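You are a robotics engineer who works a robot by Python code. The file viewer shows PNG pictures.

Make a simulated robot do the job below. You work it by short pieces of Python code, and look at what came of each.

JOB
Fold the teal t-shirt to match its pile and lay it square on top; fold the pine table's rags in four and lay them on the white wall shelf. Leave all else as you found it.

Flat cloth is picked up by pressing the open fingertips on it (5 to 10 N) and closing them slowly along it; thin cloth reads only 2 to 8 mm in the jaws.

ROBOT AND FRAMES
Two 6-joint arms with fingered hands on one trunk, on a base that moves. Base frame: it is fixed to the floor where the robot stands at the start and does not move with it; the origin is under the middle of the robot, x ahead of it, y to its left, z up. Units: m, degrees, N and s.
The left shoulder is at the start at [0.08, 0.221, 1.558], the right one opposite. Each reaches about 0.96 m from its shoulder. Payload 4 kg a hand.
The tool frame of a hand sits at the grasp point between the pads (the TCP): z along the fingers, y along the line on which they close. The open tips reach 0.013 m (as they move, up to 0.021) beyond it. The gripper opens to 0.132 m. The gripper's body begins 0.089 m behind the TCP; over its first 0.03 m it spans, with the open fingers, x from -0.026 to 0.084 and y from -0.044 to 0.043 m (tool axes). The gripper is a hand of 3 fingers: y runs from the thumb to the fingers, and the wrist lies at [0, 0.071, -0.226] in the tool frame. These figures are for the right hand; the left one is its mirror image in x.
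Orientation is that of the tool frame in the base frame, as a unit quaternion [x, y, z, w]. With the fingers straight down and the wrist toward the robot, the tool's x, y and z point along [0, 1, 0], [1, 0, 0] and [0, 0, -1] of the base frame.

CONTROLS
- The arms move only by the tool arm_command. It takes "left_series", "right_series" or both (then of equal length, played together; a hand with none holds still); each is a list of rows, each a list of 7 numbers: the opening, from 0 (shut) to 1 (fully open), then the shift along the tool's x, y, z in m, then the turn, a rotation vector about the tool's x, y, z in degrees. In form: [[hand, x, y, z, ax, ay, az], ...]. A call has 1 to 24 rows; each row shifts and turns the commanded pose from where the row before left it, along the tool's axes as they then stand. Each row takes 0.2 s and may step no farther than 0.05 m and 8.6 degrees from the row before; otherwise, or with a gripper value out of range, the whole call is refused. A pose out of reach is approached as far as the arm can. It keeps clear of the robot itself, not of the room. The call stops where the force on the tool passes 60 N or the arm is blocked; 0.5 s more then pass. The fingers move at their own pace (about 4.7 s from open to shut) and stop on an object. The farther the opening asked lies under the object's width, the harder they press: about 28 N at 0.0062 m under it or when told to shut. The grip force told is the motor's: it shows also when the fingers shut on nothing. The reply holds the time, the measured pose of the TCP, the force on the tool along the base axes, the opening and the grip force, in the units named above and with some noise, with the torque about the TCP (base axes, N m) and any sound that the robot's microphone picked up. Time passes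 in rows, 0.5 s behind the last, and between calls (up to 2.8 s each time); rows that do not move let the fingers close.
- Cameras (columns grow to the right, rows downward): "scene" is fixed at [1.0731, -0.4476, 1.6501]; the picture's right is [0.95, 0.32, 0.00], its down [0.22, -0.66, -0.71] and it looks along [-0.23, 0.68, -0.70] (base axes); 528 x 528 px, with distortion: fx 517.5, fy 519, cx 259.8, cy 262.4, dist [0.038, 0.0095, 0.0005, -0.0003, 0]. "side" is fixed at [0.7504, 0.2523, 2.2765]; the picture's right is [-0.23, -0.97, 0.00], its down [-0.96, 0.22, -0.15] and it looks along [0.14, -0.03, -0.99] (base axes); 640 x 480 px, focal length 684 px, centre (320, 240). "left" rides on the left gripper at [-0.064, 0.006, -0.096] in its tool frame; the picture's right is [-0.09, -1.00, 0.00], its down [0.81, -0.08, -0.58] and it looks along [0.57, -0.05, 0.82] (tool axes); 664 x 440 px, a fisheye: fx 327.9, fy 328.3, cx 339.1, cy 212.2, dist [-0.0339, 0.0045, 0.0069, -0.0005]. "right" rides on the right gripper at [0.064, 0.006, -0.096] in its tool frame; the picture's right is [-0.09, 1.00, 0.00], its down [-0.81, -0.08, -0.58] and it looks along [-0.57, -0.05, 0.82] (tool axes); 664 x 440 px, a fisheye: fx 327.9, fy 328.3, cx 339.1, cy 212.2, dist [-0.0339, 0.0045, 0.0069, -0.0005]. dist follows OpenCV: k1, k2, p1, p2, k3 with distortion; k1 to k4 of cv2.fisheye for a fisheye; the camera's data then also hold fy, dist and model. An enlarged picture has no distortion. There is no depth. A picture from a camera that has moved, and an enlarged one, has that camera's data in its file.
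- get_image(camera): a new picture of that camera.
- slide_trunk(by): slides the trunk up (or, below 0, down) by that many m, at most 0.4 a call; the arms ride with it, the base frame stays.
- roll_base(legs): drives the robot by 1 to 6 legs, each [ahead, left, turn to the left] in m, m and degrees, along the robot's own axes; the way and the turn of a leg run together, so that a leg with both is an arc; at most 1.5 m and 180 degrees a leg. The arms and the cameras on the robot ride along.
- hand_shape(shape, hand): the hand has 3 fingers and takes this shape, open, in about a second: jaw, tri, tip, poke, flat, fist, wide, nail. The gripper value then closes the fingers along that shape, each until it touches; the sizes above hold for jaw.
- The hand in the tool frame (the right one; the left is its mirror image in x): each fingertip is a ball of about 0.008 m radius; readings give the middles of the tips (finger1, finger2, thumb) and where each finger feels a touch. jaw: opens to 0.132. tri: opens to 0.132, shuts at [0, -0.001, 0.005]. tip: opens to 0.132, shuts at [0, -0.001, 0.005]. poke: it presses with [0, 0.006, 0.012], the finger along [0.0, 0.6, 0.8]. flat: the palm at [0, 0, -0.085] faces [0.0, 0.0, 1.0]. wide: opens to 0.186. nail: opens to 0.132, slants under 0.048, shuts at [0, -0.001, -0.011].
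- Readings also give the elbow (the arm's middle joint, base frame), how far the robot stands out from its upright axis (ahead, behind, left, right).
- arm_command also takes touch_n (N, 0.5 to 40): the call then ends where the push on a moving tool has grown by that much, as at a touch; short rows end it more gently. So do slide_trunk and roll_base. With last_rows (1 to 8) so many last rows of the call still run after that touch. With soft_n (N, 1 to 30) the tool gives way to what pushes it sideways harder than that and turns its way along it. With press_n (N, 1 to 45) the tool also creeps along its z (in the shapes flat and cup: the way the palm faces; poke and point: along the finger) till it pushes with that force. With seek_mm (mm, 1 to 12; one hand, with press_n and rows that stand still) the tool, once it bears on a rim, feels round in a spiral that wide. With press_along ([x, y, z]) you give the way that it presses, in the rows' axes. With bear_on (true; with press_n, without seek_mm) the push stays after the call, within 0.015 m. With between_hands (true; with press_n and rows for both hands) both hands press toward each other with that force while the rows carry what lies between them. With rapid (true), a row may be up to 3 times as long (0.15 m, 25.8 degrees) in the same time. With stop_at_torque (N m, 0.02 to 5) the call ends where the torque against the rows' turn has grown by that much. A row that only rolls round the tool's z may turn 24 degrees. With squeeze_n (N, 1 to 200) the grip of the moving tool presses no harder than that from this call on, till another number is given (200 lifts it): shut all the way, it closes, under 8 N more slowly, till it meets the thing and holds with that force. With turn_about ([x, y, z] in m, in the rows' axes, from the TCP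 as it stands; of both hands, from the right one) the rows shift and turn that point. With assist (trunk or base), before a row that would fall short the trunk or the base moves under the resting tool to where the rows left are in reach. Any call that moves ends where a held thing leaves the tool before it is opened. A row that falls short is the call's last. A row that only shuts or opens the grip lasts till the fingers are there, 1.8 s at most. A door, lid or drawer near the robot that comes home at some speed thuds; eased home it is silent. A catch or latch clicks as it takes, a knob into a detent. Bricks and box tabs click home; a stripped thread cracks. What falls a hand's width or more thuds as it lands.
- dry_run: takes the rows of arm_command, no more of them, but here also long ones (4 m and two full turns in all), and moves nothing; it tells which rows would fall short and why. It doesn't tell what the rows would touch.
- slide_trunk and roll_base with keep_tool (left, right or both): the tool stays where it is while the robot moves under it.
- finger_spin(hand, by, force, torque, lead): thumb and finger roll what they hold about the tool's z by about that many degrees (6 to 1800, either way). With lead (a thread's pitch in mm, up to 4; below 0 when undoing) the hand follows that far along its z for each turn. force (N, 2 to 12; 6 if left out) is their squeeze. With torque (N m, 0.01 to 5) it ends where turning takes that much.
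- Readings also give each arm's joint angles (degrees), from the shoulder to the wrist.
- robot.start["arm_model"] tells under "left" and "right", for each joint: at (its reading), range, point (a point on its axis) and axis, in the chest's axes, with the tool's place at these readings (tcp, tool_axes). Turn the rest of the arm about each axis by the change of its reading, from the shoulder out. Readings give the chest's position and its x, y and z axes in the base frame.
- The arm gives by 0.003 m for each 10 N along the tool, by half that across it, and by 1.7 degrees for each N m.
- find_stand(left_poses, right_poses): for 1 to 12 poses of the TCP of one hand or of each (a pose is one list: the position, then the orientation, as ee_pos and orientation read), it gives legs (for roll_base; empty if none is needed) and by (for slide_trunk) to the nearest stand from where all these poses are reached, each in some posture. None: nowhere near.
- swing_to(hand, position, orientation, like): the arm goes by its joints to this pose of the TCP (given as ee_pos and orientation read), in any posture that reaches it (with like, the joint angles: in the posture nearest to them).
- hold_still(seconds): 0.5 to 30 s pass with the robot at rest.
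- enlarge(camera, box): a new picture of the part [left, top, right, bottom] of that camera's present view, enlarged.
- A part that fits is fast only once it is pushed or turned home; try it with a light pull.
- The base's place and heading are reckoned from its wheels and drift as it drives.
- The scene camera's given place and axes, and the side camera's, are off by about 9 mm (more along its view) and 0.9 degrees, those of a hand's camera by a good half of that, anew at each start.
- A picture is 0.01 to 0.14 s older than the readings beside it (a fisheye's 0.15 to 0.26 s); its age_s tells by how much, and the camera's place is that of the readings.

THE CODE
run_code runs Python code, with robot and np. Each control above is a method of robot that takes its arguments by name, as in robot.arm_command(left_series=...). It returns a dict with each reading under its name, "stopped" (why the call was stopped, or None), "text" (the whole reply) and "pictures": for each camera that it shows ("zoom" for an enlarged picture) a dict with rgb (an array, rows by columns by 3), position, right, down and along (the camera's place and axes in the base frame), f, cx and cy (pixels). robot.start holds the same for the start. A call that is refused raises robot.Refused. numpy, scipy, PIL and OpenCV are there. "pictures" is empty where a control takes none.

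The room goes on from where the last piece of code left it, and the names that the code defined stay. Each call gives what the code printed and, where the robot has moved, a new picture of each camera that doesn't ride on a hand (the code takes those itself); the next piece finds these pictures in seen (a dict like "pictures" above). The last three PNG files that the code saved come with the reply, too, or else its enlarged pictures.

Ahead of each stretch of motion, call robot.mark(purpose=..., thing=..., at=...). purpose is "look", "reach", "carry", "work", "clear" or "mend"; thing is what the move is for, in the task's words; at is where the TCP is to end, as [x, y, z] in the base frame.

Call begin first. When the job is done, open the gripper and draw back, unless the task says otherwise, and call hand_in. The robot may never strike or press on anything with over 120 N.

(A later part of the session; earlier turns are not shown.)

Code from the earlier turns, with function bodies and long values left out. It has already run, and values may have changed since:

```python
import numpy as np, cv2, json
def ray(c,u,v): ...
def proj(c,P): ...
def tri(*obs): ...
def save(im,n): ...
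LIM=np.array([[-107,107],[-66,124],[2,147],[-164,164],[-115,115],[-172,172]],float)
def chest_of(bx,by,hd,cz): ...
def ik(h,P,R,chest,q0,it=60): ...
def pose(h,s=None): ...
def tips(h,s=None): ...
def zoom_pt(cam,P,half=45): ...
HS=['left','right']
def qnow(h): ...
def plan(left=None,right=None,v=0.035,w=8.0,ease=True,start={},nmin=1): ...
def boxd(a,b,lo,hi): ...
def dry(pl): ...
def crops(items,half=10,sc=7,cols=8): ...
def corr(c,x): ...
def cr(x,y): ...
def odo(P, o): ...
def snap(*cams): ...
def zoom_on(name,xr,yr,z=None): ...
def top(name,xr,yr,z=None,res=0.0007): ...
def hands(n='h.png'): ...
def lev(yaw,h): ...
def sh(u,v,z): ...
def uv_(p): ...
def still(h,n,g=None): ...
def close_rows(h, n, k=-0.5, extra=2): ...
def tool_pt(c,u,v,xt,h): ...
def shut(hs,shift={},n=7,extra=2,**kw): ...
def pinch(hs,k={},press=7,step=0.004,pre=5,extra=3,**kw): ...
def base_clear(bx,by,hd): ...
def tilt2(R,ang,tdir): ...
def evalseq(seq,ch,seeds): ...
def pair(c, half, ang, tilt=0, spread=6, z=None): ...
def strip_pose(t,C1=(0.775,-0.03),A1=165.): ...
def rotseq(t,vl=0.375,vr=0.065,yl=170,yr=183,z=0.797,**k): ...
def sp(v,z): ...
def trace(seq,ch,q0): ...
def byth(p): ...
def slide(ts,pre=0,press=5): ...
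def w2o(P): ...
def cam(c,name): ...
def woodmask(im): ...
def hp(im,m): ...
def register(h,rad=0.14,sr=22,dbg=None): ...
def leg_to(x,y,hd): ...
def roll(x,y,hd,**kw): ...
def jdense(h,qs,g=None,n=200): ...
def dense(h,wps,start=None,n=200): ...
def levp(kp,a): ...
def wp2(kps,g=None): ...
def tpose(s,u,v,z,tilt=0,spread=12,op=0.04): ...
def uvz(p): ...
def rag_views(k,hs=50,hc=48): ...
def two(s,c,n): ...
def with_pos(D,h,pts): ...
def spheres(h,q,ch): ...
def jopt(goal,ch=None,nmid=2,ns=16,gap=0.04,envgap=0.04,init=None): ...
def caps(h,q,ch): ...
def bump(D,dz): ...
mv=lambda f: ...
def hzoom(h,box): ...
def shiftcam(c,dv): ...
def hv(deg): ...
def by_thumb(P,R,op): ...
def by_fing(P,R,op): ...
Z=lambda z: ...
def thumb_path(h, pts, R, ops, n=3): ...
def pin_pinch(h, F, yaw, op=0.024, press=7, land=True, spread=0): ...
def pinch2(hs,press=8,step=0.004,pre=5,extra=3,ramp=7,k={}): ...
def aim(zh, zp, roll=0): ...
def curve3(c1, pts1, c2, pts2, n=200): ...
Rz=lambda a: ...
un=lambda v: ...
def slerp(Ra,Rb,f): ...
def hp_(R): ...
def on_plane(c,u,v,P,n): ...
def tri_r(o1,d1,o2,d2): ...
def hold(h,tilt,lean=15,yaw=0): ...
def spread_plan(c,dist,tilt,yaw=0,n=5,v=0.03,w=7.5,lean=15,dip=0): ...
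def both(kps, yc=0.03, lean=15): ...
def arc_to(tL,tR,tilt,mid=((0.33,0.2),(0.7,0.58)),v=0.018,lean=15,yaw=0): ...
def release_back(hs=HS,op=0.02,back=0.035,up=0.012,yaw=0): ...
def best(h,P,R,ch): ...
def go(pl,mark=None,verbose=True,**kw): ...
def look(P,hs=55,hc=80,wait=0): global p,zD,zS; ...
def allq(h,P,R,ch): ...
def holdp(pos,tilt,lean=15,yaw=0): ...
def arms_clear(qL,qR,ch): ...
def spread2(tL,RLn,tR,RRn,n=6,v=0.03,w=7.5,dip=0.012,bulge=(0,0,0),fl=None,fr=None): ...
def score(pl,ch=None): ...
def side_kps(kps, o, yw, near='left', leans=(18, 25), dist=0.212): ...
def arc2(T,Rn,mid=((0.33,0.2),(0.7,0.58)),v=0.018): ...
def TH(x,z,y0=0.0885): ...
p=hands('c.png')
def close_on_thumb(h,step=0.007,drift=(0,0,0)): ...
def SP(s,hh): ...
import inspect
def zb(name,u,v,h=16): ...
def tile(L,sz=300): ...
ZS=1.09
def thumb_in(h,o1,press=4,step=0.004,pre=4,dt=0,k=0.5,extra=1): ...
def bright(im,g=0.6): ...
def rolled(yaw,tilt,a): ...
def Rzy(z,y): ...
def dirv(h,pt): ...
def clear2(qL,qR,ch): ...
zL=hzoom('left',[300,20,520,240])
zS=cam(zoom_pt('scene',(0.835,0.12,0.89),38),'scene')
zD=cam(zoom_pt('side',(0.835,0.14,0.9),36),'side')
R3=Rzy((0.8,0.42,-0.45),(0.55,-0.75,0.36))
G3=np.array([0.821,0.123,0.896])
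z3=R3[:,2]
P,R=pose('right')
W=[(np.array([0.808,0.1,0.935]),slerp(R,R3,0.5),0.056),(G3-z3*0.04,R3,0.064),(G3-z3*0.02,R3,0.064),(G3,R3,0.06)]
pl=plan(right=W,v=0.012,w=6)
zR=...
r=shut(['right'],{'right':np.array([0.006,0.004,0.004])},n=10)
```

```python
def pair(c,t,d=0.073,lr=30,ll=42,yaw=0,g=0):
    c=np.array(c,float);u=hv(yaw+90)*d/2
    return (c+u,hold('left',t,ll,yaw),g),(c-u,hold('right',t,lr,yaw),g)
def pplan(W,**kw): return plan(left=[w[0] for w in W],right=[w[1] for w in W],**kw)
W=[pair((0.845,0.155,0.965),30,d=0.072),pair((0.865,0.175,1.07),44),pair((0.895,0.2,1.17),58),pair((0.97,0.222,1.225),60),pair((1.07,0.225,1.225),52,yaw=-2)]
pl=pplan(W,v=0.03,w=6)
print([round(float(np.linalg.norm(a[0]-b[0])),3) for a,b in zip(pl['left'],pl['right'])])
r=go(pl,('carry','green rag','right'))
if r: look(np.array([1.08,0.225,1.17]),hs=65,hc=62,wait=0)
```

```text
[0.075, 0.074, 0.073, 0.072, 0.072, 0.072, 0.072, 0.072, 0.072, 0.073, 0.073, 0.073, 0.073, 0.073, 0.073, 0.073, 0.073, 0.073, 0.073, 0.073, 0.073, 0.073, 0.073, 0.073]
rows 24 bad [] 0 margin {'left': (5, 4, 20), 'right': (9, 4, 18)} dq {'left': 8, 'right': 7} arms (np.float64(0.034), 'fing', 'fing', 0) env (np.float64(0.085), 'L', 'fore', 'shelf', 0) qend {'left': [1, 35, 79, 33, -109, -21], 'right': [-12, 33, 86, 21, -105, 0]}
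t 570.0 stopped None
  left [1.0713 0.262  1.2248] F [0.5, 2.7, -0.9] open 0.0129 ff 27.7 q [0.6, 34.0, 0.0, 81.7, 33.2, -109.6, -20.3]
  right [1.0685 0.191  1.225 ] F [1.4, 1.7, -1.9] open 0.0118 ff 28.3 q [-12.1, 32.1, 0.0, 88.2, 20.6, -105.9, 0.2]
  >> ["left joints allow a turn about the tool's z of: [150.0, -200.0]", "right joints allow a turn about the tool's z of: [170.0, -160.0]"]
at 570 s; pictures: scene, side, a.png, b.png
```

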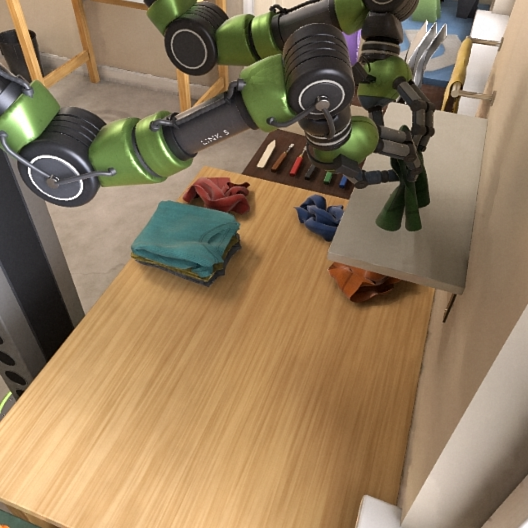

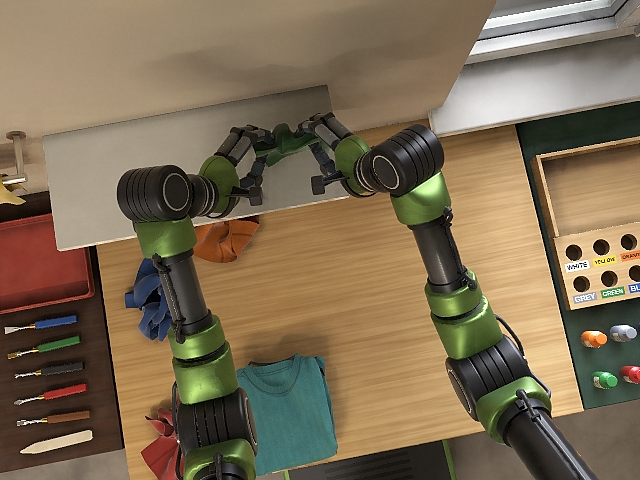

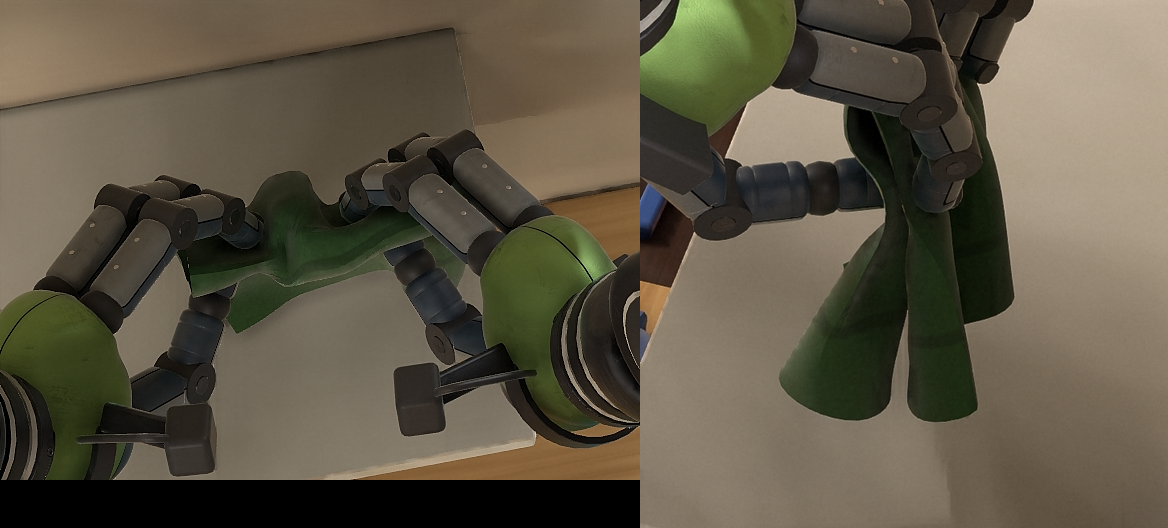

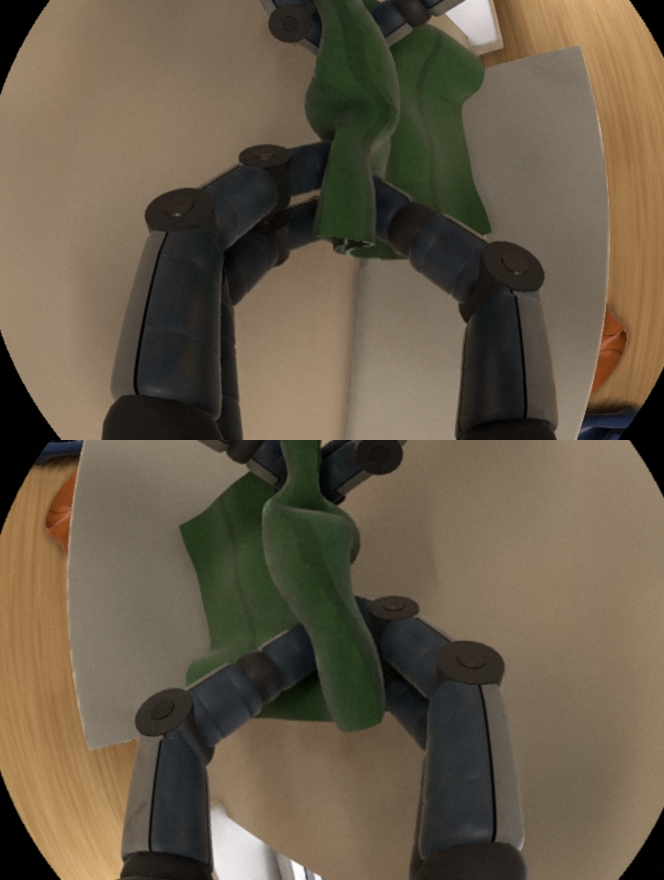

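```python
print(proj(zS,np.array([[1.07,0.17,1.225],[1.07,0.17,1.12]])))
print('low L corner',tri((zD,236,334),(p['right'],180,526-440),(p['left'],491,232)))
W=[pair((1.10,0.225,1.222),62,d=0.078,lr=33,ll=45,yaw=-2),pair((1.125,0.225,1.212),72,d=0.081,lr=35,ll=47,yaw=-2)]
pl=pplan(W,v=0.015,w=5)
r=go(pl,('carry','green rag','right'))
if r: look(np.array([1.13,0.225,1.16]),hs=65,hc=62,wait=0);print(proj(zS,np.array([[1.125,0.17,1.212],[1.125,0.17,1.09]])))
```

```text
[[244.6643 215.1443]
 [185.6221 450.6584]]
low L corner (array([1.0612, 0.2658, 1.1225]), [0.0023, 0.0013, 0.0011])
rows 6 bad [] 0 margin {'left': (8, 4, 0), 'right': (12, 4, 0)} dq {'left': 5, 'right': 5} arms (np.float64(0.04), 'fing', 'fing', 0) env (np.float64(0.041), 'L', 'fing', 'wall', 5) qend {'left': [2, 36, 68, 36, -87, -42], 'right': [-9, 30, 79, 21, -80, -17]}
t 572.2 stopped None
  left [1.1259 0.2648 1.212 ] F [0.4, 2.4, -1.3] open 0.0129 ff 27.5 q [2.3, 35.3, 0.0, 69.9, 35.4, -87.5, -41.2]
  right [1.1241 0.1847 1.2119] F [2.1, 4.2, -2.5] open 0.0114 ff 27.5 q [-9.5, 29.9, 0.0, 80.4, 21.0, -80.1, -17.4]
  >> ["left joints allow a turn about the tool's z of: [110.0, -220.0]", "right joints allow a turn about the tool's z of: [190.0, -130.0]"]
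[[266.5402 230.8582]
 [181.3409 494.344 ]]
at 573 s; pictures: scene, side, a.png, b.png
```

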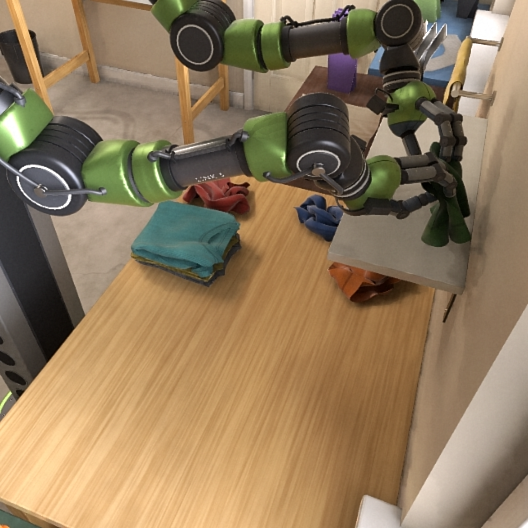

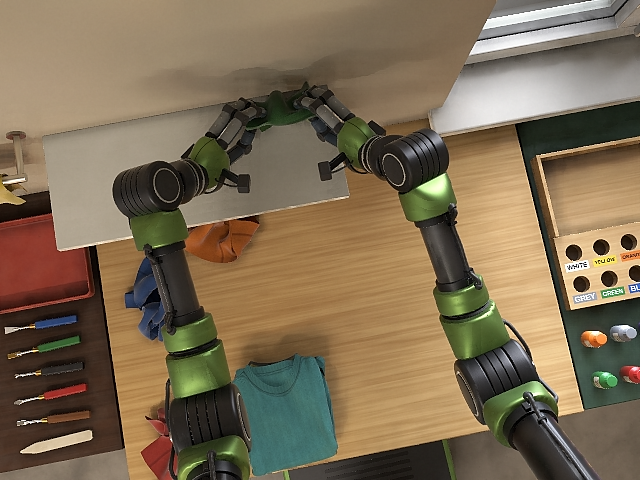

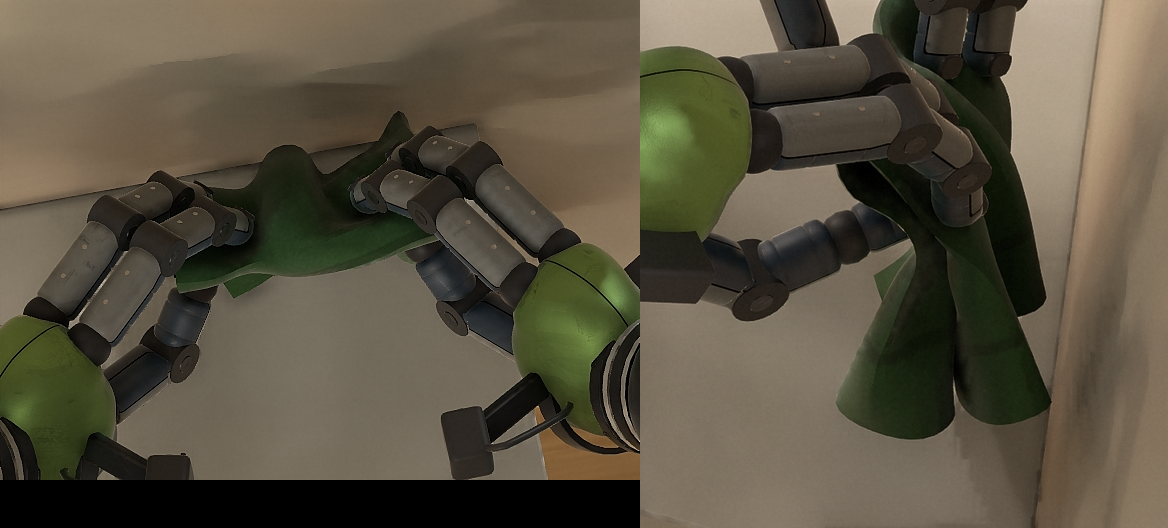

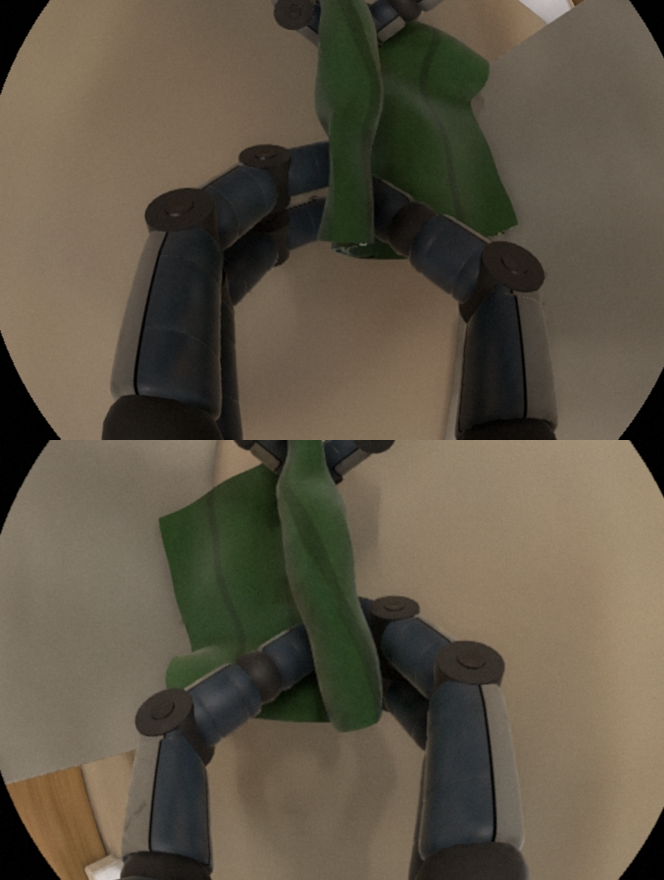

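```python
kw=dict(d=0.079,lr=35,ll=47,yaw=-2)
W=[pair((1.132,0.225,1.195),72,**kw),pair((1.12,0.225,1.18),71,**kw),pair((1.095,0.226,1.167),66,**kw),pair((1.072,0.227,1.15),59,**kw)]
pl=pplan(W,v=0.012,w=4)
r=go(pl,('carry','green rag','right'))
if r: look(np.array([1.10,0.225,1.12]),hs=65,hc=62,wait=0)
```

```text
rows 10 bad [] 0 margin {'left': (20, 4, 9), 'right': (26, 4, 9)} dq {'left': 3, 'right': 3} arms (np.float64(0.047), 'fing', 'fing', 1) env (np.float64(0.018), 'L', 'fing', 'shelf', 9) qend {'left': [2, 31, 71, 35, -95, -36], 'right': [-10, 26, 81, 23, -89, -12]}
t 575.4 stopped None
  left [1.0733 0.267  1.1503] F [0.5, 2.2, -0.5] open 0.0129 ff 28.0 q [2.5, 30.2, 0.0, 72.2, 34.8, -95.7, -35.8]
  right [1.0708 0.1875 1.1503] F [2.1, 3.1, -1.9] open 0.0114 ff 28.1 q [-10.2, 25.5, 0.0, 82.4, 22.4, -89.2, -11.8]
  >> ["left joints allow a turn about the tool's z of: [120.0, -210.0]", "right joints allow a turn about the tool's z of: [190.0, -150.0]"]
at 577 s; pictures: scene, side, a.png, b.png
```

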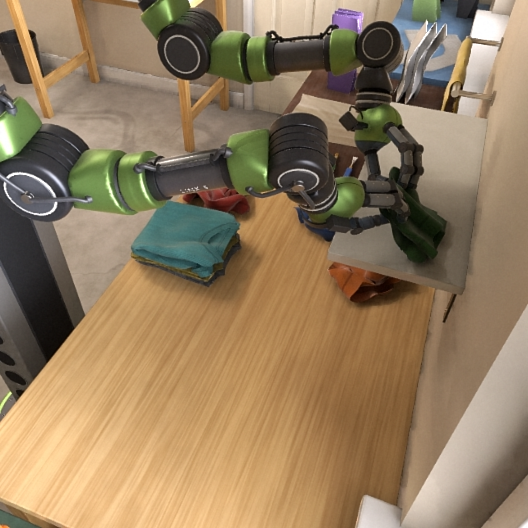

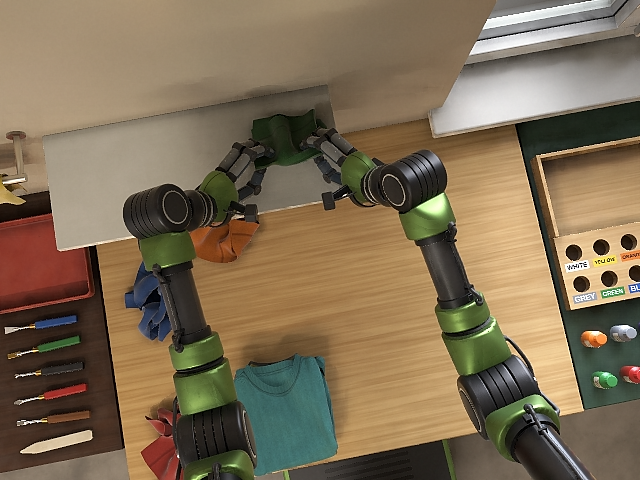

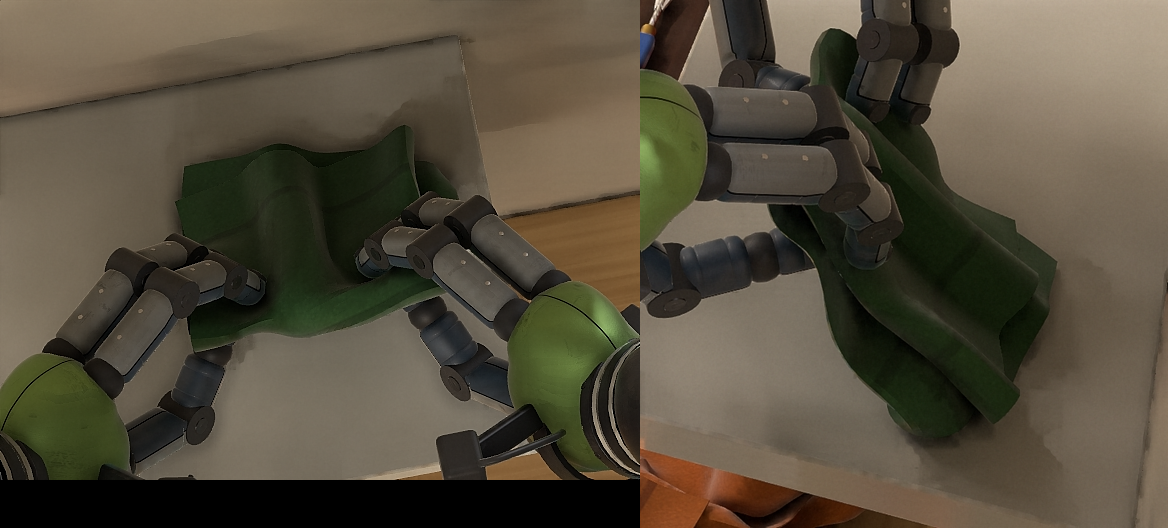

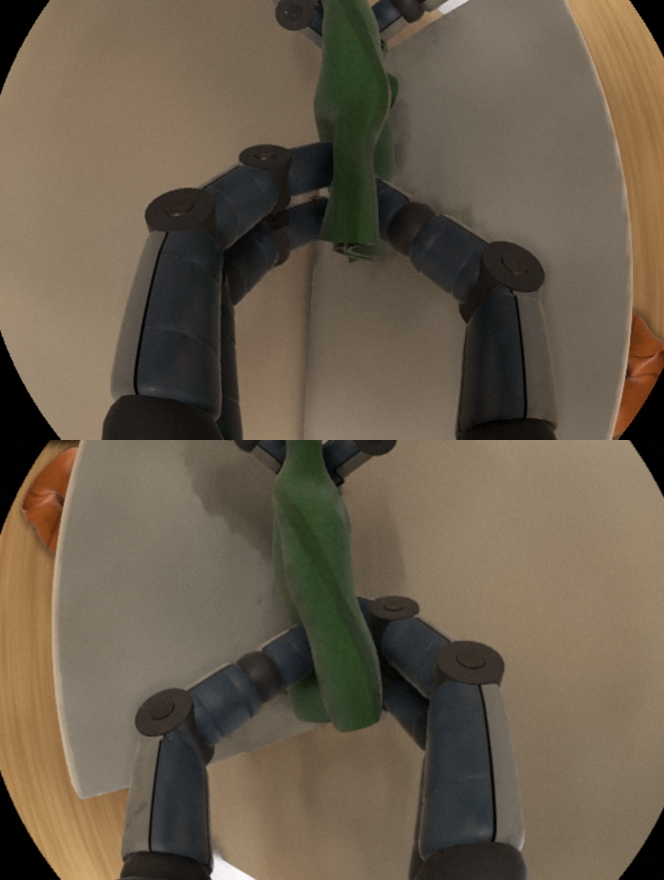

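```python
W=[pair((1.055,0.228,1.136),52,**kw),pair((1.042,0.229,1.121),43,**kw)]
pl=pplan(W,v=0.01,w=4)
r=go(pl,('carry','green rag','right'))
if r: look(np.array([1.08,0.225,1.11]),hs=60,hc=58,wait=0);save(bright(zS['rgb']),'c.png')
```

```text
rows 6 bad [] 0 margin {'left': (9, 4, 5), 'right': (14, 4, 5)} dq {'left': 2, 'right': 3} arms (np.float64(0.047), 'fing', 'fing', 0) env (np.float64(0.002), 'L', 'fing', 'shelf', 5) qend {'left': [2, 33, 66, 35, -106, -29], 'right': [-10, 29, 76, 27, -101, -6]}
t 578.6 stopped None
  left [1.0436 0.2688 1.1212] F [0.2, 1.3, -0.7] open 0.0129 ff 27.6 q [2.5, 32.3, 0.0, 67.2, 35.0, -106.7, -28.4]
  right [1.0402 0.1898 1.1207] F [1.7, 2.1, -1.1] open 0.0106 ff 28.1 q [-9.8, 28.2, 0.0, 77.7, 26.8, -101.3, -5.4]
  >> ["left joints allow a turn about the tool's z of: [140.0, -200.0]", "right joints allow a turn about the tool's z of: [170.0, -160.0]"]
at 579 s; pictures: scene, side, a.png, b.png, c.png
```

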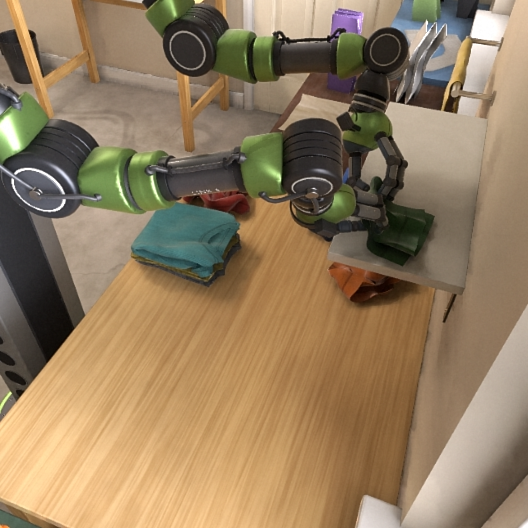

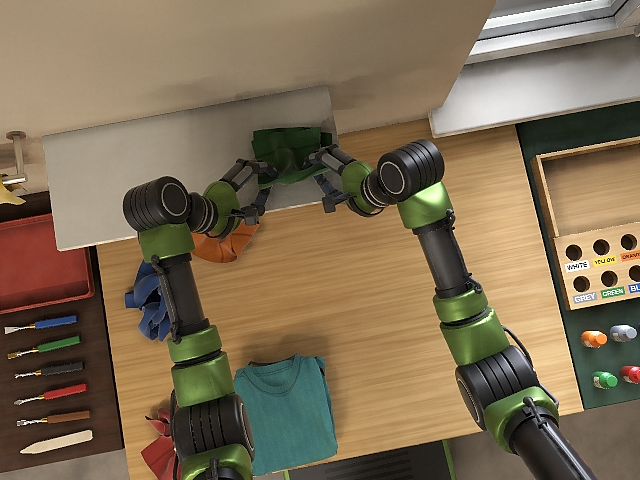

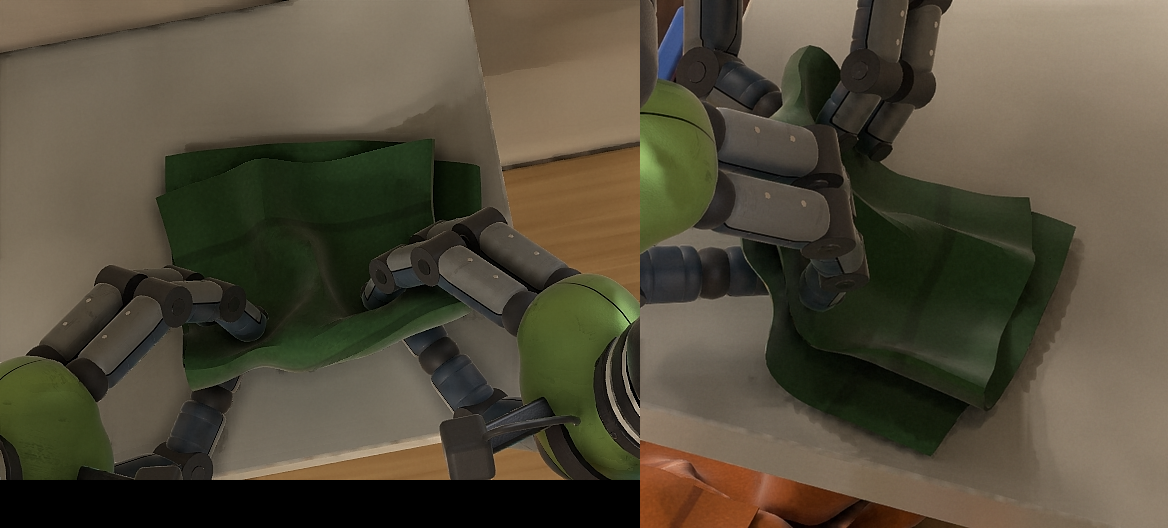

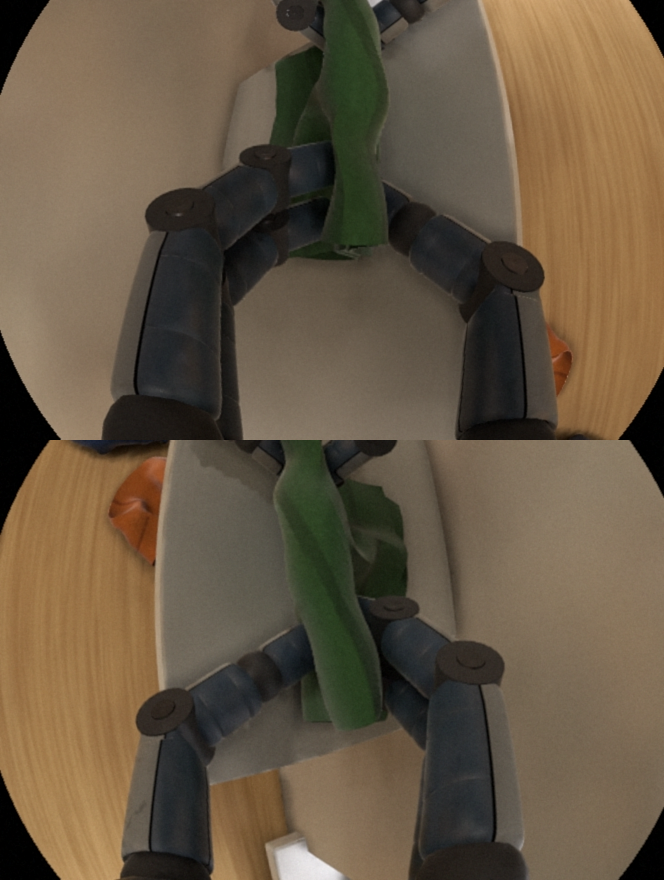

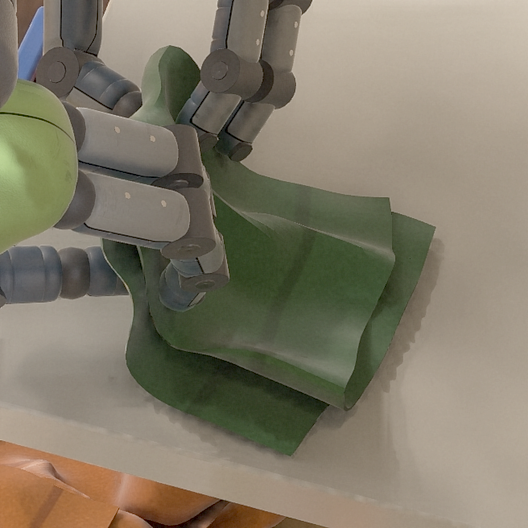

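```python
def let_go(hs,op=0.028,back=0.04,up=0.03,yaw=0,out=0.012):
    pl={}
    for h in hs:
        P,R=pose(h);b=-hv(yaw);s=hv(yaw+90)*(1 if h=='left' else -1)*out;yv=R[:,1];seq=[]
        for f in (0.3,0.6,1.0):
            o=op*f;seq.append((P+Z(0.002+yv[2]*o/2)+b*(o/2*0.7),R,o/0.132))
        P1=seq[-1][0]
        for fb,fu in ((0.15,0.05),(0.45,0.2),(0.8,0.55),(1,1)):
            seq.append((P1+b*back*fb+Z(up*fu)+s*fb,R,op/0.132))
        pl[h]=seq
    return pl
r=go(let_go(HS,yaw=-2,back=0.045,up=0.03),('clear','green rag','right'))
if r: look(np.array([1.07,0.225,1.10]),hs=60,hc=58,wait=0);save(bright(top('side',(0.96,1.2),(0.11,0.33),z=ZS+0.008,res=0.0004)),'c.png')
```

```text
rows 7 bad [('left', 6, np.float64(0.013))] 1 margin {'left': (0, 4, 5), 'right': (4, 4, 6)} dq {'left': 5, 'right': 5} arms (np.float64(0.047), 'fing', 'fing', 0) env (np.float64(0.006), 'R', 'fing', 'shelf', 0) qend {'left': [4, 25, 86, 38, -115, -23], 'right': [-10, 22, 95, 28, -111, 0]}
NOT RUN left hand would fall short: row 7 (row 7: joint 5 at its end (1 is at the shoulder); short by 0.01 m and 0.0 degrees; no clear posture reaches the last pose from here; it does with the base 0.0 m ahead and 0.1 to the left; it does with the tool turned by [2.0, -7.0, 13.0] degrees about the base axes; with assist the robot looks for a place from which the rows are in reach)
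left fingertips at the last pose, as now bent (base frame): [[0.991, 0.272, 1.174], [1.004, 0.288, 1.161], [0.984, 0.283, 1.157]]
right fingertips at the last pose, as now bent (base frame): [[0.989, 0.191, 1.172], [0.999, 0.172, 1.162], [0.98, 0.18, 1.158]]
at 579 s; pictures: scene, side
```

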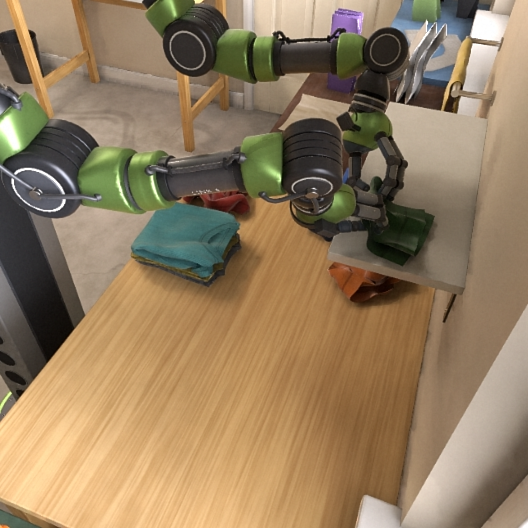

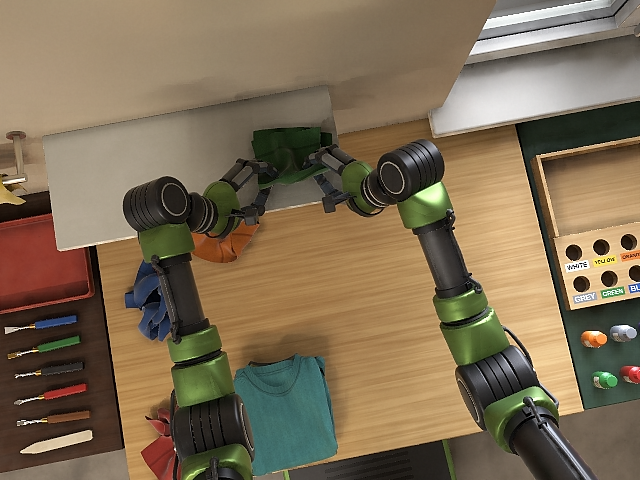

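```python
def let_go(hs,op=0.028,back=0.045,up=0.014,yaw=0,out=0.012,dt=8):
    pl={}
    for h in hs:
        P,R=pose(h);b=-hv(yaw);s=hv(yaw+90)*(1 if h=='left' else -1)*out;yv=R[:,1];seq=[]
        for f in (0.3,0.6,1.0):
            o=op*f;seq.append((P+Z(0.001+yv[2]*o/2)+b*(o/2*0.7),R,o/0.132))
        P1=seq[-1][0]
        for fb,fu in ((0.15,0.05),(0.45,0.2),(0.8,0.55),(1,1)):
            seq.append((P1+b*back*fb+Z(up*fu)+s*fb,tilt2(R,dt*fu,yaw),op/0.132))
        pl[h]=seq
    return pl
r=go(let_go(HS,yaw=-2),('clear','green rag','right'))
if r: look(np.array([1.07,0.225,1.10]),hs=60,hc=58,wait=0);save(bright(top('side',(0.96,1.2),(0.11,0.33),z=ZS+0.008,res=0.0004)),'c.png')
```

```text
rows 7 bad [] 0 margin {'left': (5, 4, 4), 'right': (11, 4, 4)} dq {'left': 6, 'right': 6} arms (np.float64(0.047), 'fing', 'fing', 0) env (np.float64(0.005), 'R', 'fing', 'shelf', 0) qend {'left': [4, 21, 88, 36, -109, -29], 'right': [-10, 17, 97, 25, -102, -5]}
t 581.7 stopped None
  left [0.9884 0.2827 1.1459] F [1.0, 2.5, -1.1] open 0.0293 ff 0.0 q [4.6, 20.4, 0.0, 88.8, 36.0, -109.4, -29.1]
  right [0.984  0.1793 1.1457] F [1.7, 1.7, -2.1] open 0.0277 ff 0.0 q [-10.3, 16.4, 0.0, 98.0, 25.1, -102.1, -5.1]
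  >> ["left joints allow a turn about the tool's z of: [140.0, -210.0]", "right joints allow a turn about the tool's z of: [170.0, -160.0]"]
at 582 s; pictures: scene, side, a.png, b.png, c.png
```

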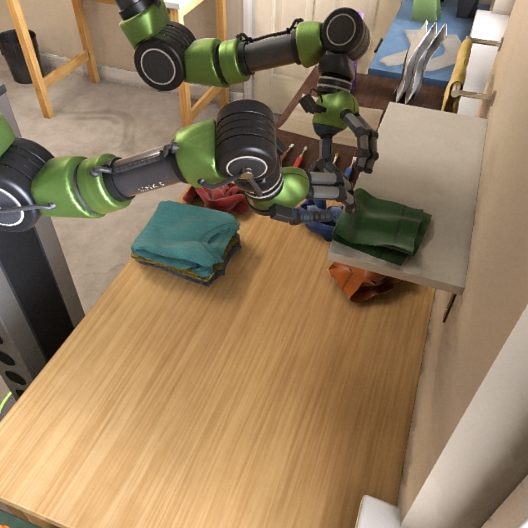

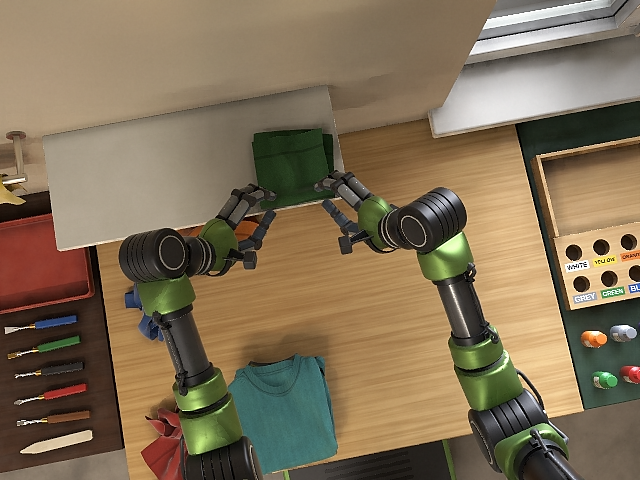

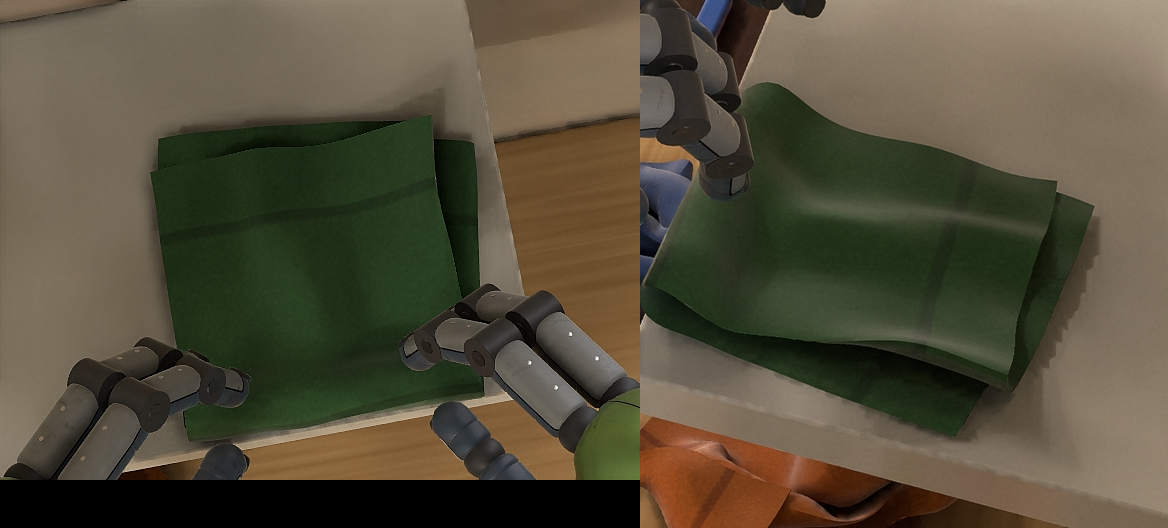

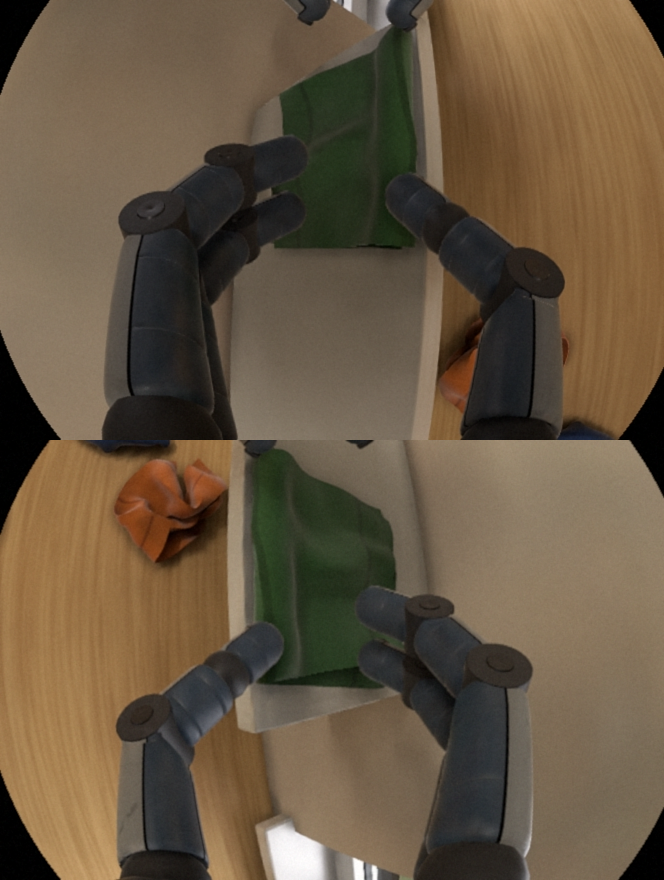

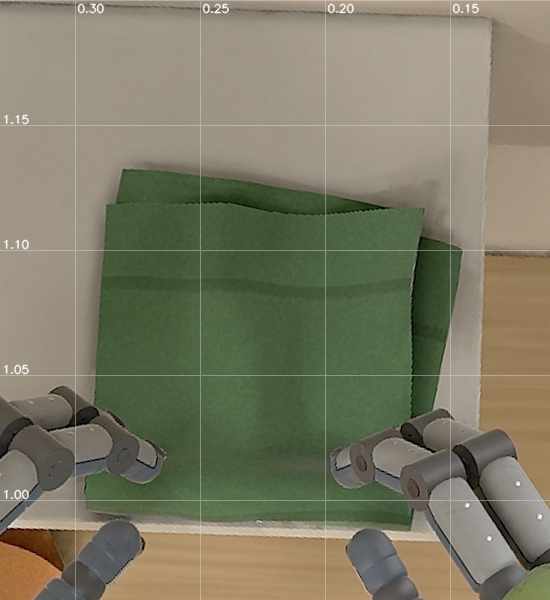

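```python
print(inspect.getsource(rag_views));print(type(V_orange),[type(x) for x in V_orange])
def showV(V,n):
    L=list(V.values()) if isinstance(V,dict) else list(V)
    two({'rgb':bright(L[0]['rgb'],0.75)},{'rgb':bright(L[1]['rgb'],0.75)},n);print([c['rgb'].shape for c in L])
showV(V_orange,'a.png');showV(V_blue,'b.png')
zR=hzoom('right',[100,5,240,135]);save(bright(zR['rgb'],0.75),'c.png')
```

```text
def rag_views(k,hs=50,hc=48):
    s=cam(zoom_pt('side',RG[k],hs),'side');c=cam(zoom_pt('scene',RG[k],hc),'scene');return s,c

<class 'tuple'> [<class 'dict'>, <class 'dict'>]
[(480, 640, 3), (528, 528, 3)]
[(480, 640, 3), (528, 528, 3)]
at 582 s; pictures: a.png, b.png, c.png
```

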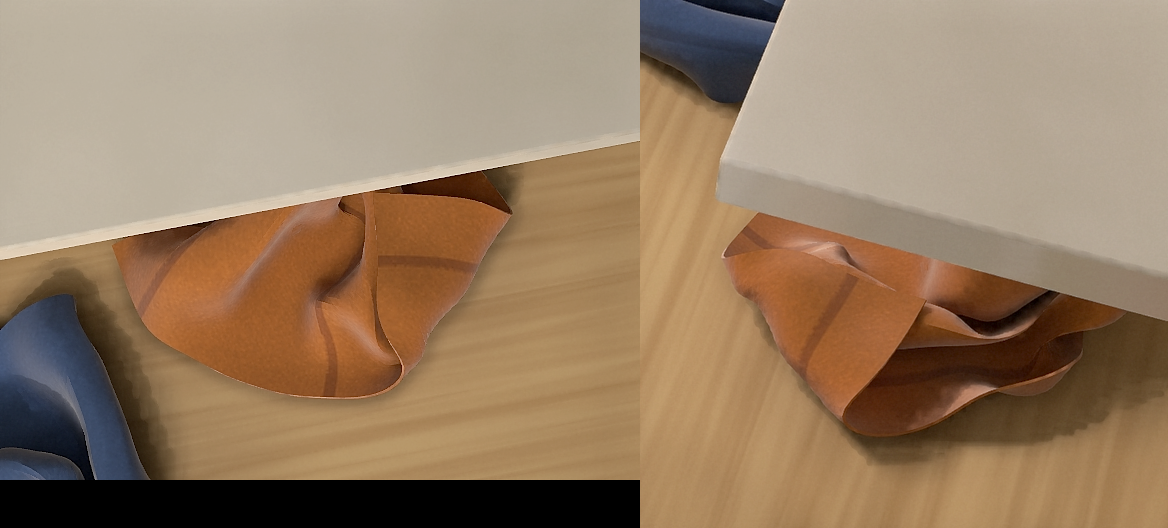

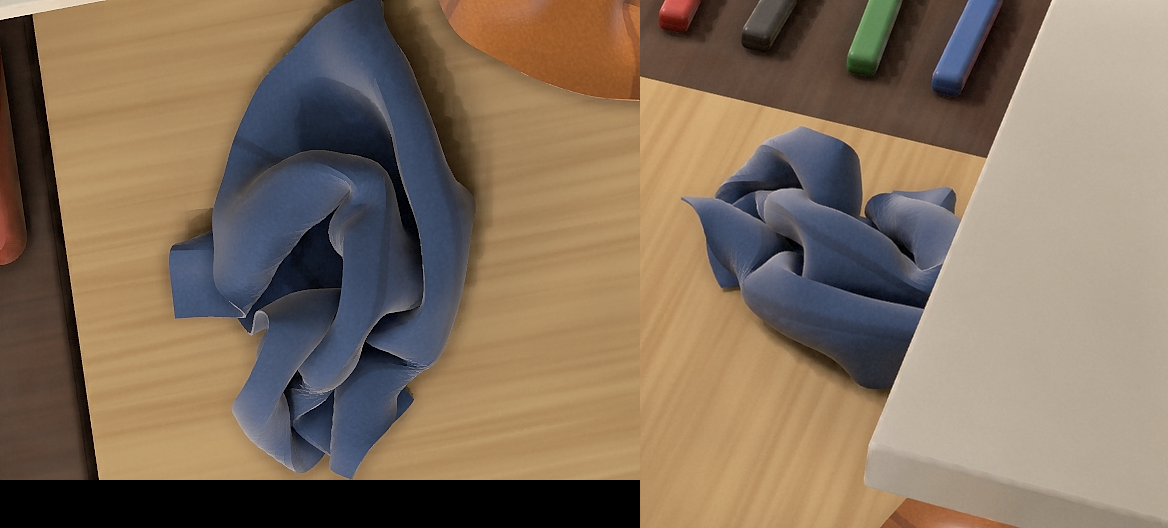

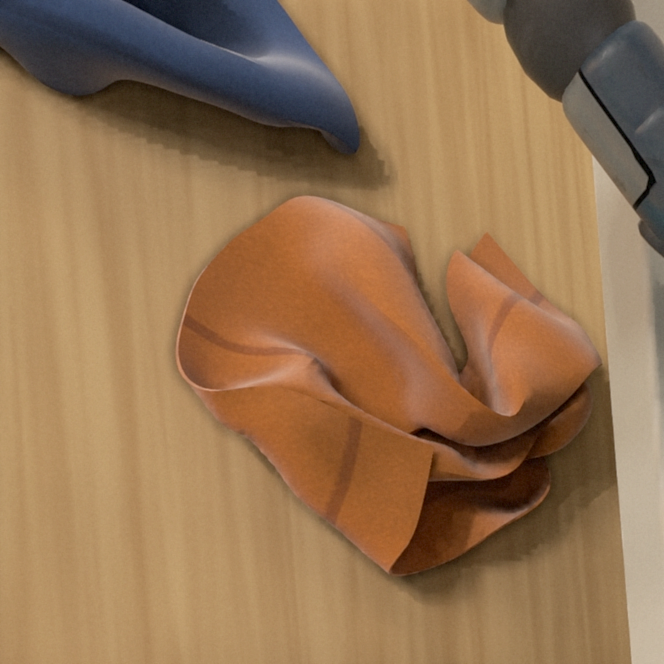

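```python
oS,oC=V_orange;oR=zR
print('A',tri((oS,372,193),(oC,925-640,298),(oR,434,453)))
polyR=[(434,453),(400,432),(360,412),(335,392),(300,385),(260,385),(215,390),(185,378),(177,350),(185,310),(205,270),(240,235),(275,208),(300,196),(330,200),(370,218),(410,232)]
E=curve3(oS,[(376,230),(377,280),(380,325),(398,355),(400,378),(375,394),(330,397),(260,385),(200,362),(150,333),(128,290),(112,245)],oR,polyR)
print('other edge');E2=curve3(oS,[(420,196),(470,200),(511,212)],oR,[(434,453),(425,500),(412,540),(390,572)])
print(np.linalg.norm(np.diff(E,axis=0),axis=1).sum())
```

```text
A (array([1.0468, 0.3726, 0.8131]), [0.0036, 0.0028, 0.0057])
(376, 230) [383. 423.] [1.0297 0.3782 0.8052] 0.0002
(377, 280) [352. 210.] [0.9813 0.3685 0.9579] 0.0001
(380, 325) [270. 212.] [0.9665 0.3731 0.9357] 0.0
(398, 355) [221. 389.] [0.9738 0.381  0.7936] 0.0
(400, 378) [182. 324.] [0.9561 0.3776 0.8455] 0.0
(375, 394) [178. 352.] [0.9608 0.3954 0.7869] 0.0012
(330, 397) [180. 361.] [0.9716 0.4227 0.7226] 0.0
(260, 385) [205. 270.] [0.9787 0.4488 0.7617] 0.0
(200, 362) [246. 387.] [1.0315 0.5076 0.5329] 0.0
(150, 333) [289. 201.] [1.0126 0.4929 0.7667] 0.0001
(128, 290) [321. 389.] [1.0884 0.5468 0.4773] 0.0002
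(112, 245) [392. 226.] [1.0568 0.5025 0.7652] 0.0003
other edge
(420, 196) [434. 453.] [1.0343 0.3521 0.846 ] 0.0015
(470, 200) [434. 453.] [1.0169 0.3285 0.8981] 0.0005
(511, 212) [434. 453.] [1.0015 0.3103 0.9391] 0.0015
1.6386840990792675
at 582 s; pictures: none, as the robot has not moved
```

```python
print('A',tri((oS,372,193),(oC,285,298)))
print('fold',tri((oS,511,212),(oC,203,415)))
print('bend',tri((oS,402,368),(oC,83,257)))
print('stripe',tri((oS,380,262),(oC,212,277)),tri((oS,476,266),(oC,162,368)))
curve3(oS,[(375,394),(330,397)],oC,[(83,257),(95,238),(118,213)])
bS,bC=V_blue
print('blue tip',tri((bS,352,478),(bC,42,198)),tri((bS,331,470),(bC,42,198)))
print('blue low',tri((bS,414,398),(bC,82,289)))
curve3(bC,[(55,210),(64,235),(72,265)],bS,[(352,478),(370,445),(397,412),(414,398)])
curve3(bC,[(65,198),(90,205),(120,222)],bS,[(352,478),(331,468),(333,420),(335,390),(360,350)])
b2=cam(zoom_pt('scene',(0.86,0.56,0.81),22),'scene');save(bright(b2['rgb'],0.7),'a.png')
```

```text
A (array([1.0462, 0.3761, 0.8131]), [0.0009, 0.0009])
fold (array([1.0269, 0.3176, 0.7971]), [0.0008, 0.0008])
bend (array([0.9644, 0.3789, 0.8061]), [0.0014, 0.0014])
stripe (array([1.0153, 0.3791, 0.8115]), [0.0012, 0.0012]) (array([1.0062, 0.3383, 0.7955]), [0.0006, 0.0006])
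(375, 394) [ 83. 257.] [0.9601 0.3955 0.788 ] 0.0008
(330, 397) [ 98. 235.] [0.9632 0.416  0.7828] 0.0
blue tip (array([0.8243, 0.5702, 0.8035]), [0.0011, 0.0011]) (array([0.8263, 0.5784, 0.7981]), [0.0028, 0.0028])
blue low (array([0.854 , 0.5416, 0.7789]), [0.0007, 0.0007])
(55, 210) [369. 447.] [0.8346 0.5592 0.8077] 0.0
(64, 235) [382. 431.] [0.841  0.5543 0.7982] 0.0
(72, 265) [393. 417.] [0.8468 0.5511 0.784 ] 0.0
(65, 198) [331. 456.] [0.8347 0.5775 0.8008] 0.0
(90, 205) [333. 425.] [0.8479 0.5738 0.8031] 0.0
(120, 222) [336. 388.] [0.8638 0.57   0.8002] 0.0
at 582 s; pictures: a.png
```

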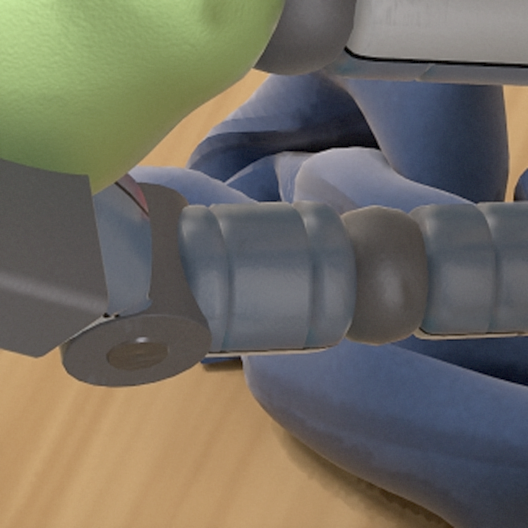

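```python
KP=[(0,1.037,38),(0.062,0.982,40),(0.148,0.893,44),(0.10,0.86,42),(0.045,0.811,40)]
def bodyclear(q,h,ch):
    # rough trunk/column box in chest axes
    lo=ch[0]+np.array([-0.25,-0.10,-1.5]);hi=ch[0]+np.array([0.0,0.10,0.1]);lo2=ch[0]+np.array([-0.15,-0.13,-0.32]);hi2=ch[0]+np.array([0.13,0.13,0.1])
    return min(min(boxd(a[1],a[2],lo,hi),boxd(a[1],a[2],lo2,hi2))-a[3] for a in caps(h,q,ch)[1:5])
def evalseq(W,ch):
    q={};mg=99;cl=9;bc=9;sing=99
    for h in W:
        b=best(h,W[h][0][0],W[h][0][1],ch)
        if b is None: return None
        q[h]=np.array(b,float)
    for i in range(len(W['left'])):
        for h in W:
            qq,e=ik(h,W[h][i][0],W[h][i][1],ch,q[h])
            if e>1.5e-3: return None
            q[h]=qq;mg=min(mg,np.minimum(qq-LIM[:,0],LIM[:,1]-qq).min());bc=min(bc,bodyclear(qq,h,ch));sing=min(sing,abs(qq[4]))
        cl=min(cl,clear2(q['left'],q['right'],ch)[0])
    return round(mg),round(float(cl),3),round(float(bc),3),round(sing)
def scoopW(yc,lean=28,d=0.085):
    W={'left':[],'right':[]}
    for x,z,o,t in [(0.45,0.712,0.092,66),(0.498,0.72,0.08,70),(0.471,0.795,0.046,58),(0.471,0.80,0,55)]:
        for h,s in (('left',1),('right',-1)):
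            R=hold(h,t,lean,0);W[h].append((by_thumb((x,yc+s*d/2,z),R,o),R,o))
    return W
for bx in (0.12,0.17,0.22,0.26):
  for by in (0.05,0.10,0.15):
    for cz in (1.56,1.50):
      ch=chest_of(bx,by,0,cz)
      a=evalseq(side_kps(KP,(0.487,0.165),-90,near='right'),ch);b=evalseq(side_kps(KP,(0.487,0.165),-100,near='left'),ch);c=evalseq(scoopW(0.085),ch)
      print(bx,by,cz,'A',a,"A'",b,'scoop',c)
```

```text
0.12 0.05 1.56 A None A' None scoop (42, 0.031, 0.067, 9)
0.12 0.05 1.5 A None A' None scoop (37, 0.031, 0.075, 22)
0.12 0.1 1.56 A None A' None scoop (43, 0.031, 0.07, 10)
0.12 0.1 1.5 A None A' None scoop (38, 0.031, 0.084, 22)
0.12 0.15 1.56 A None A' None scoop (42, 0.031, 0.054, 8)
0.12 0.15 1.5 A None A' None scoop (37, 0.031, 0.052, 22)
0.17 0.05 1.56 A None A' None scoop (37, 0.031, 0.071, 8)
0.17 0.05 1.5 A None A' None scoop (31, 0.031, 0.072, 20)
0.17 0.1 1.56 A None A' None scoop (37, 0.031, 0.074, 7)
0.17 0.1 1.5 A None A' None scoop (32, 0.031, 0.075, 19)
0.17 0.15 1.56 A None A' None scoop (36, 0.031, 0.054, 11)
0.17 0.15 1.5 A None A' None scoop (30, 0.031, 0.053, 23)
0.22 0.05 1.56 A None A' None scoop (24, 0.031, 0.031, 3)
0.22 0.05 1.5 A None A' None scoop (25, 0.031, 0.026, 14)
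0.22 0.1 1.56 A None A' None scoop (26, 0.031, 0.041, 6)
0.22 0.1 1.5 A None A' None scoop (26, 0.031, 0.034, 16)
0.22 0.15 1.56 A None A' None scoop (23, 0.031, 0.026, 13)
0.22 0.15 1.5 A None A' None scoop (23, 0.031, 0.023, 21)
0.26 0.05 1.56 A None A' None scoop None
0.26 0.05 1.5 A None A' None scoop None
0.26 0.1 1.56 A None A' None scoop (0, 0.031, -0.048, 26)
0.26 0.1 1.5 A None A' None scoop (0, 0.031, -0.048, 33)
0.26 0.15 1.56 A None A' None scoop None
0.26 0.15 1.5 A None A' None scoop (6, 0.031, -0.013, 10)
at 582 s; pictures: none, as the robot has not moved
```

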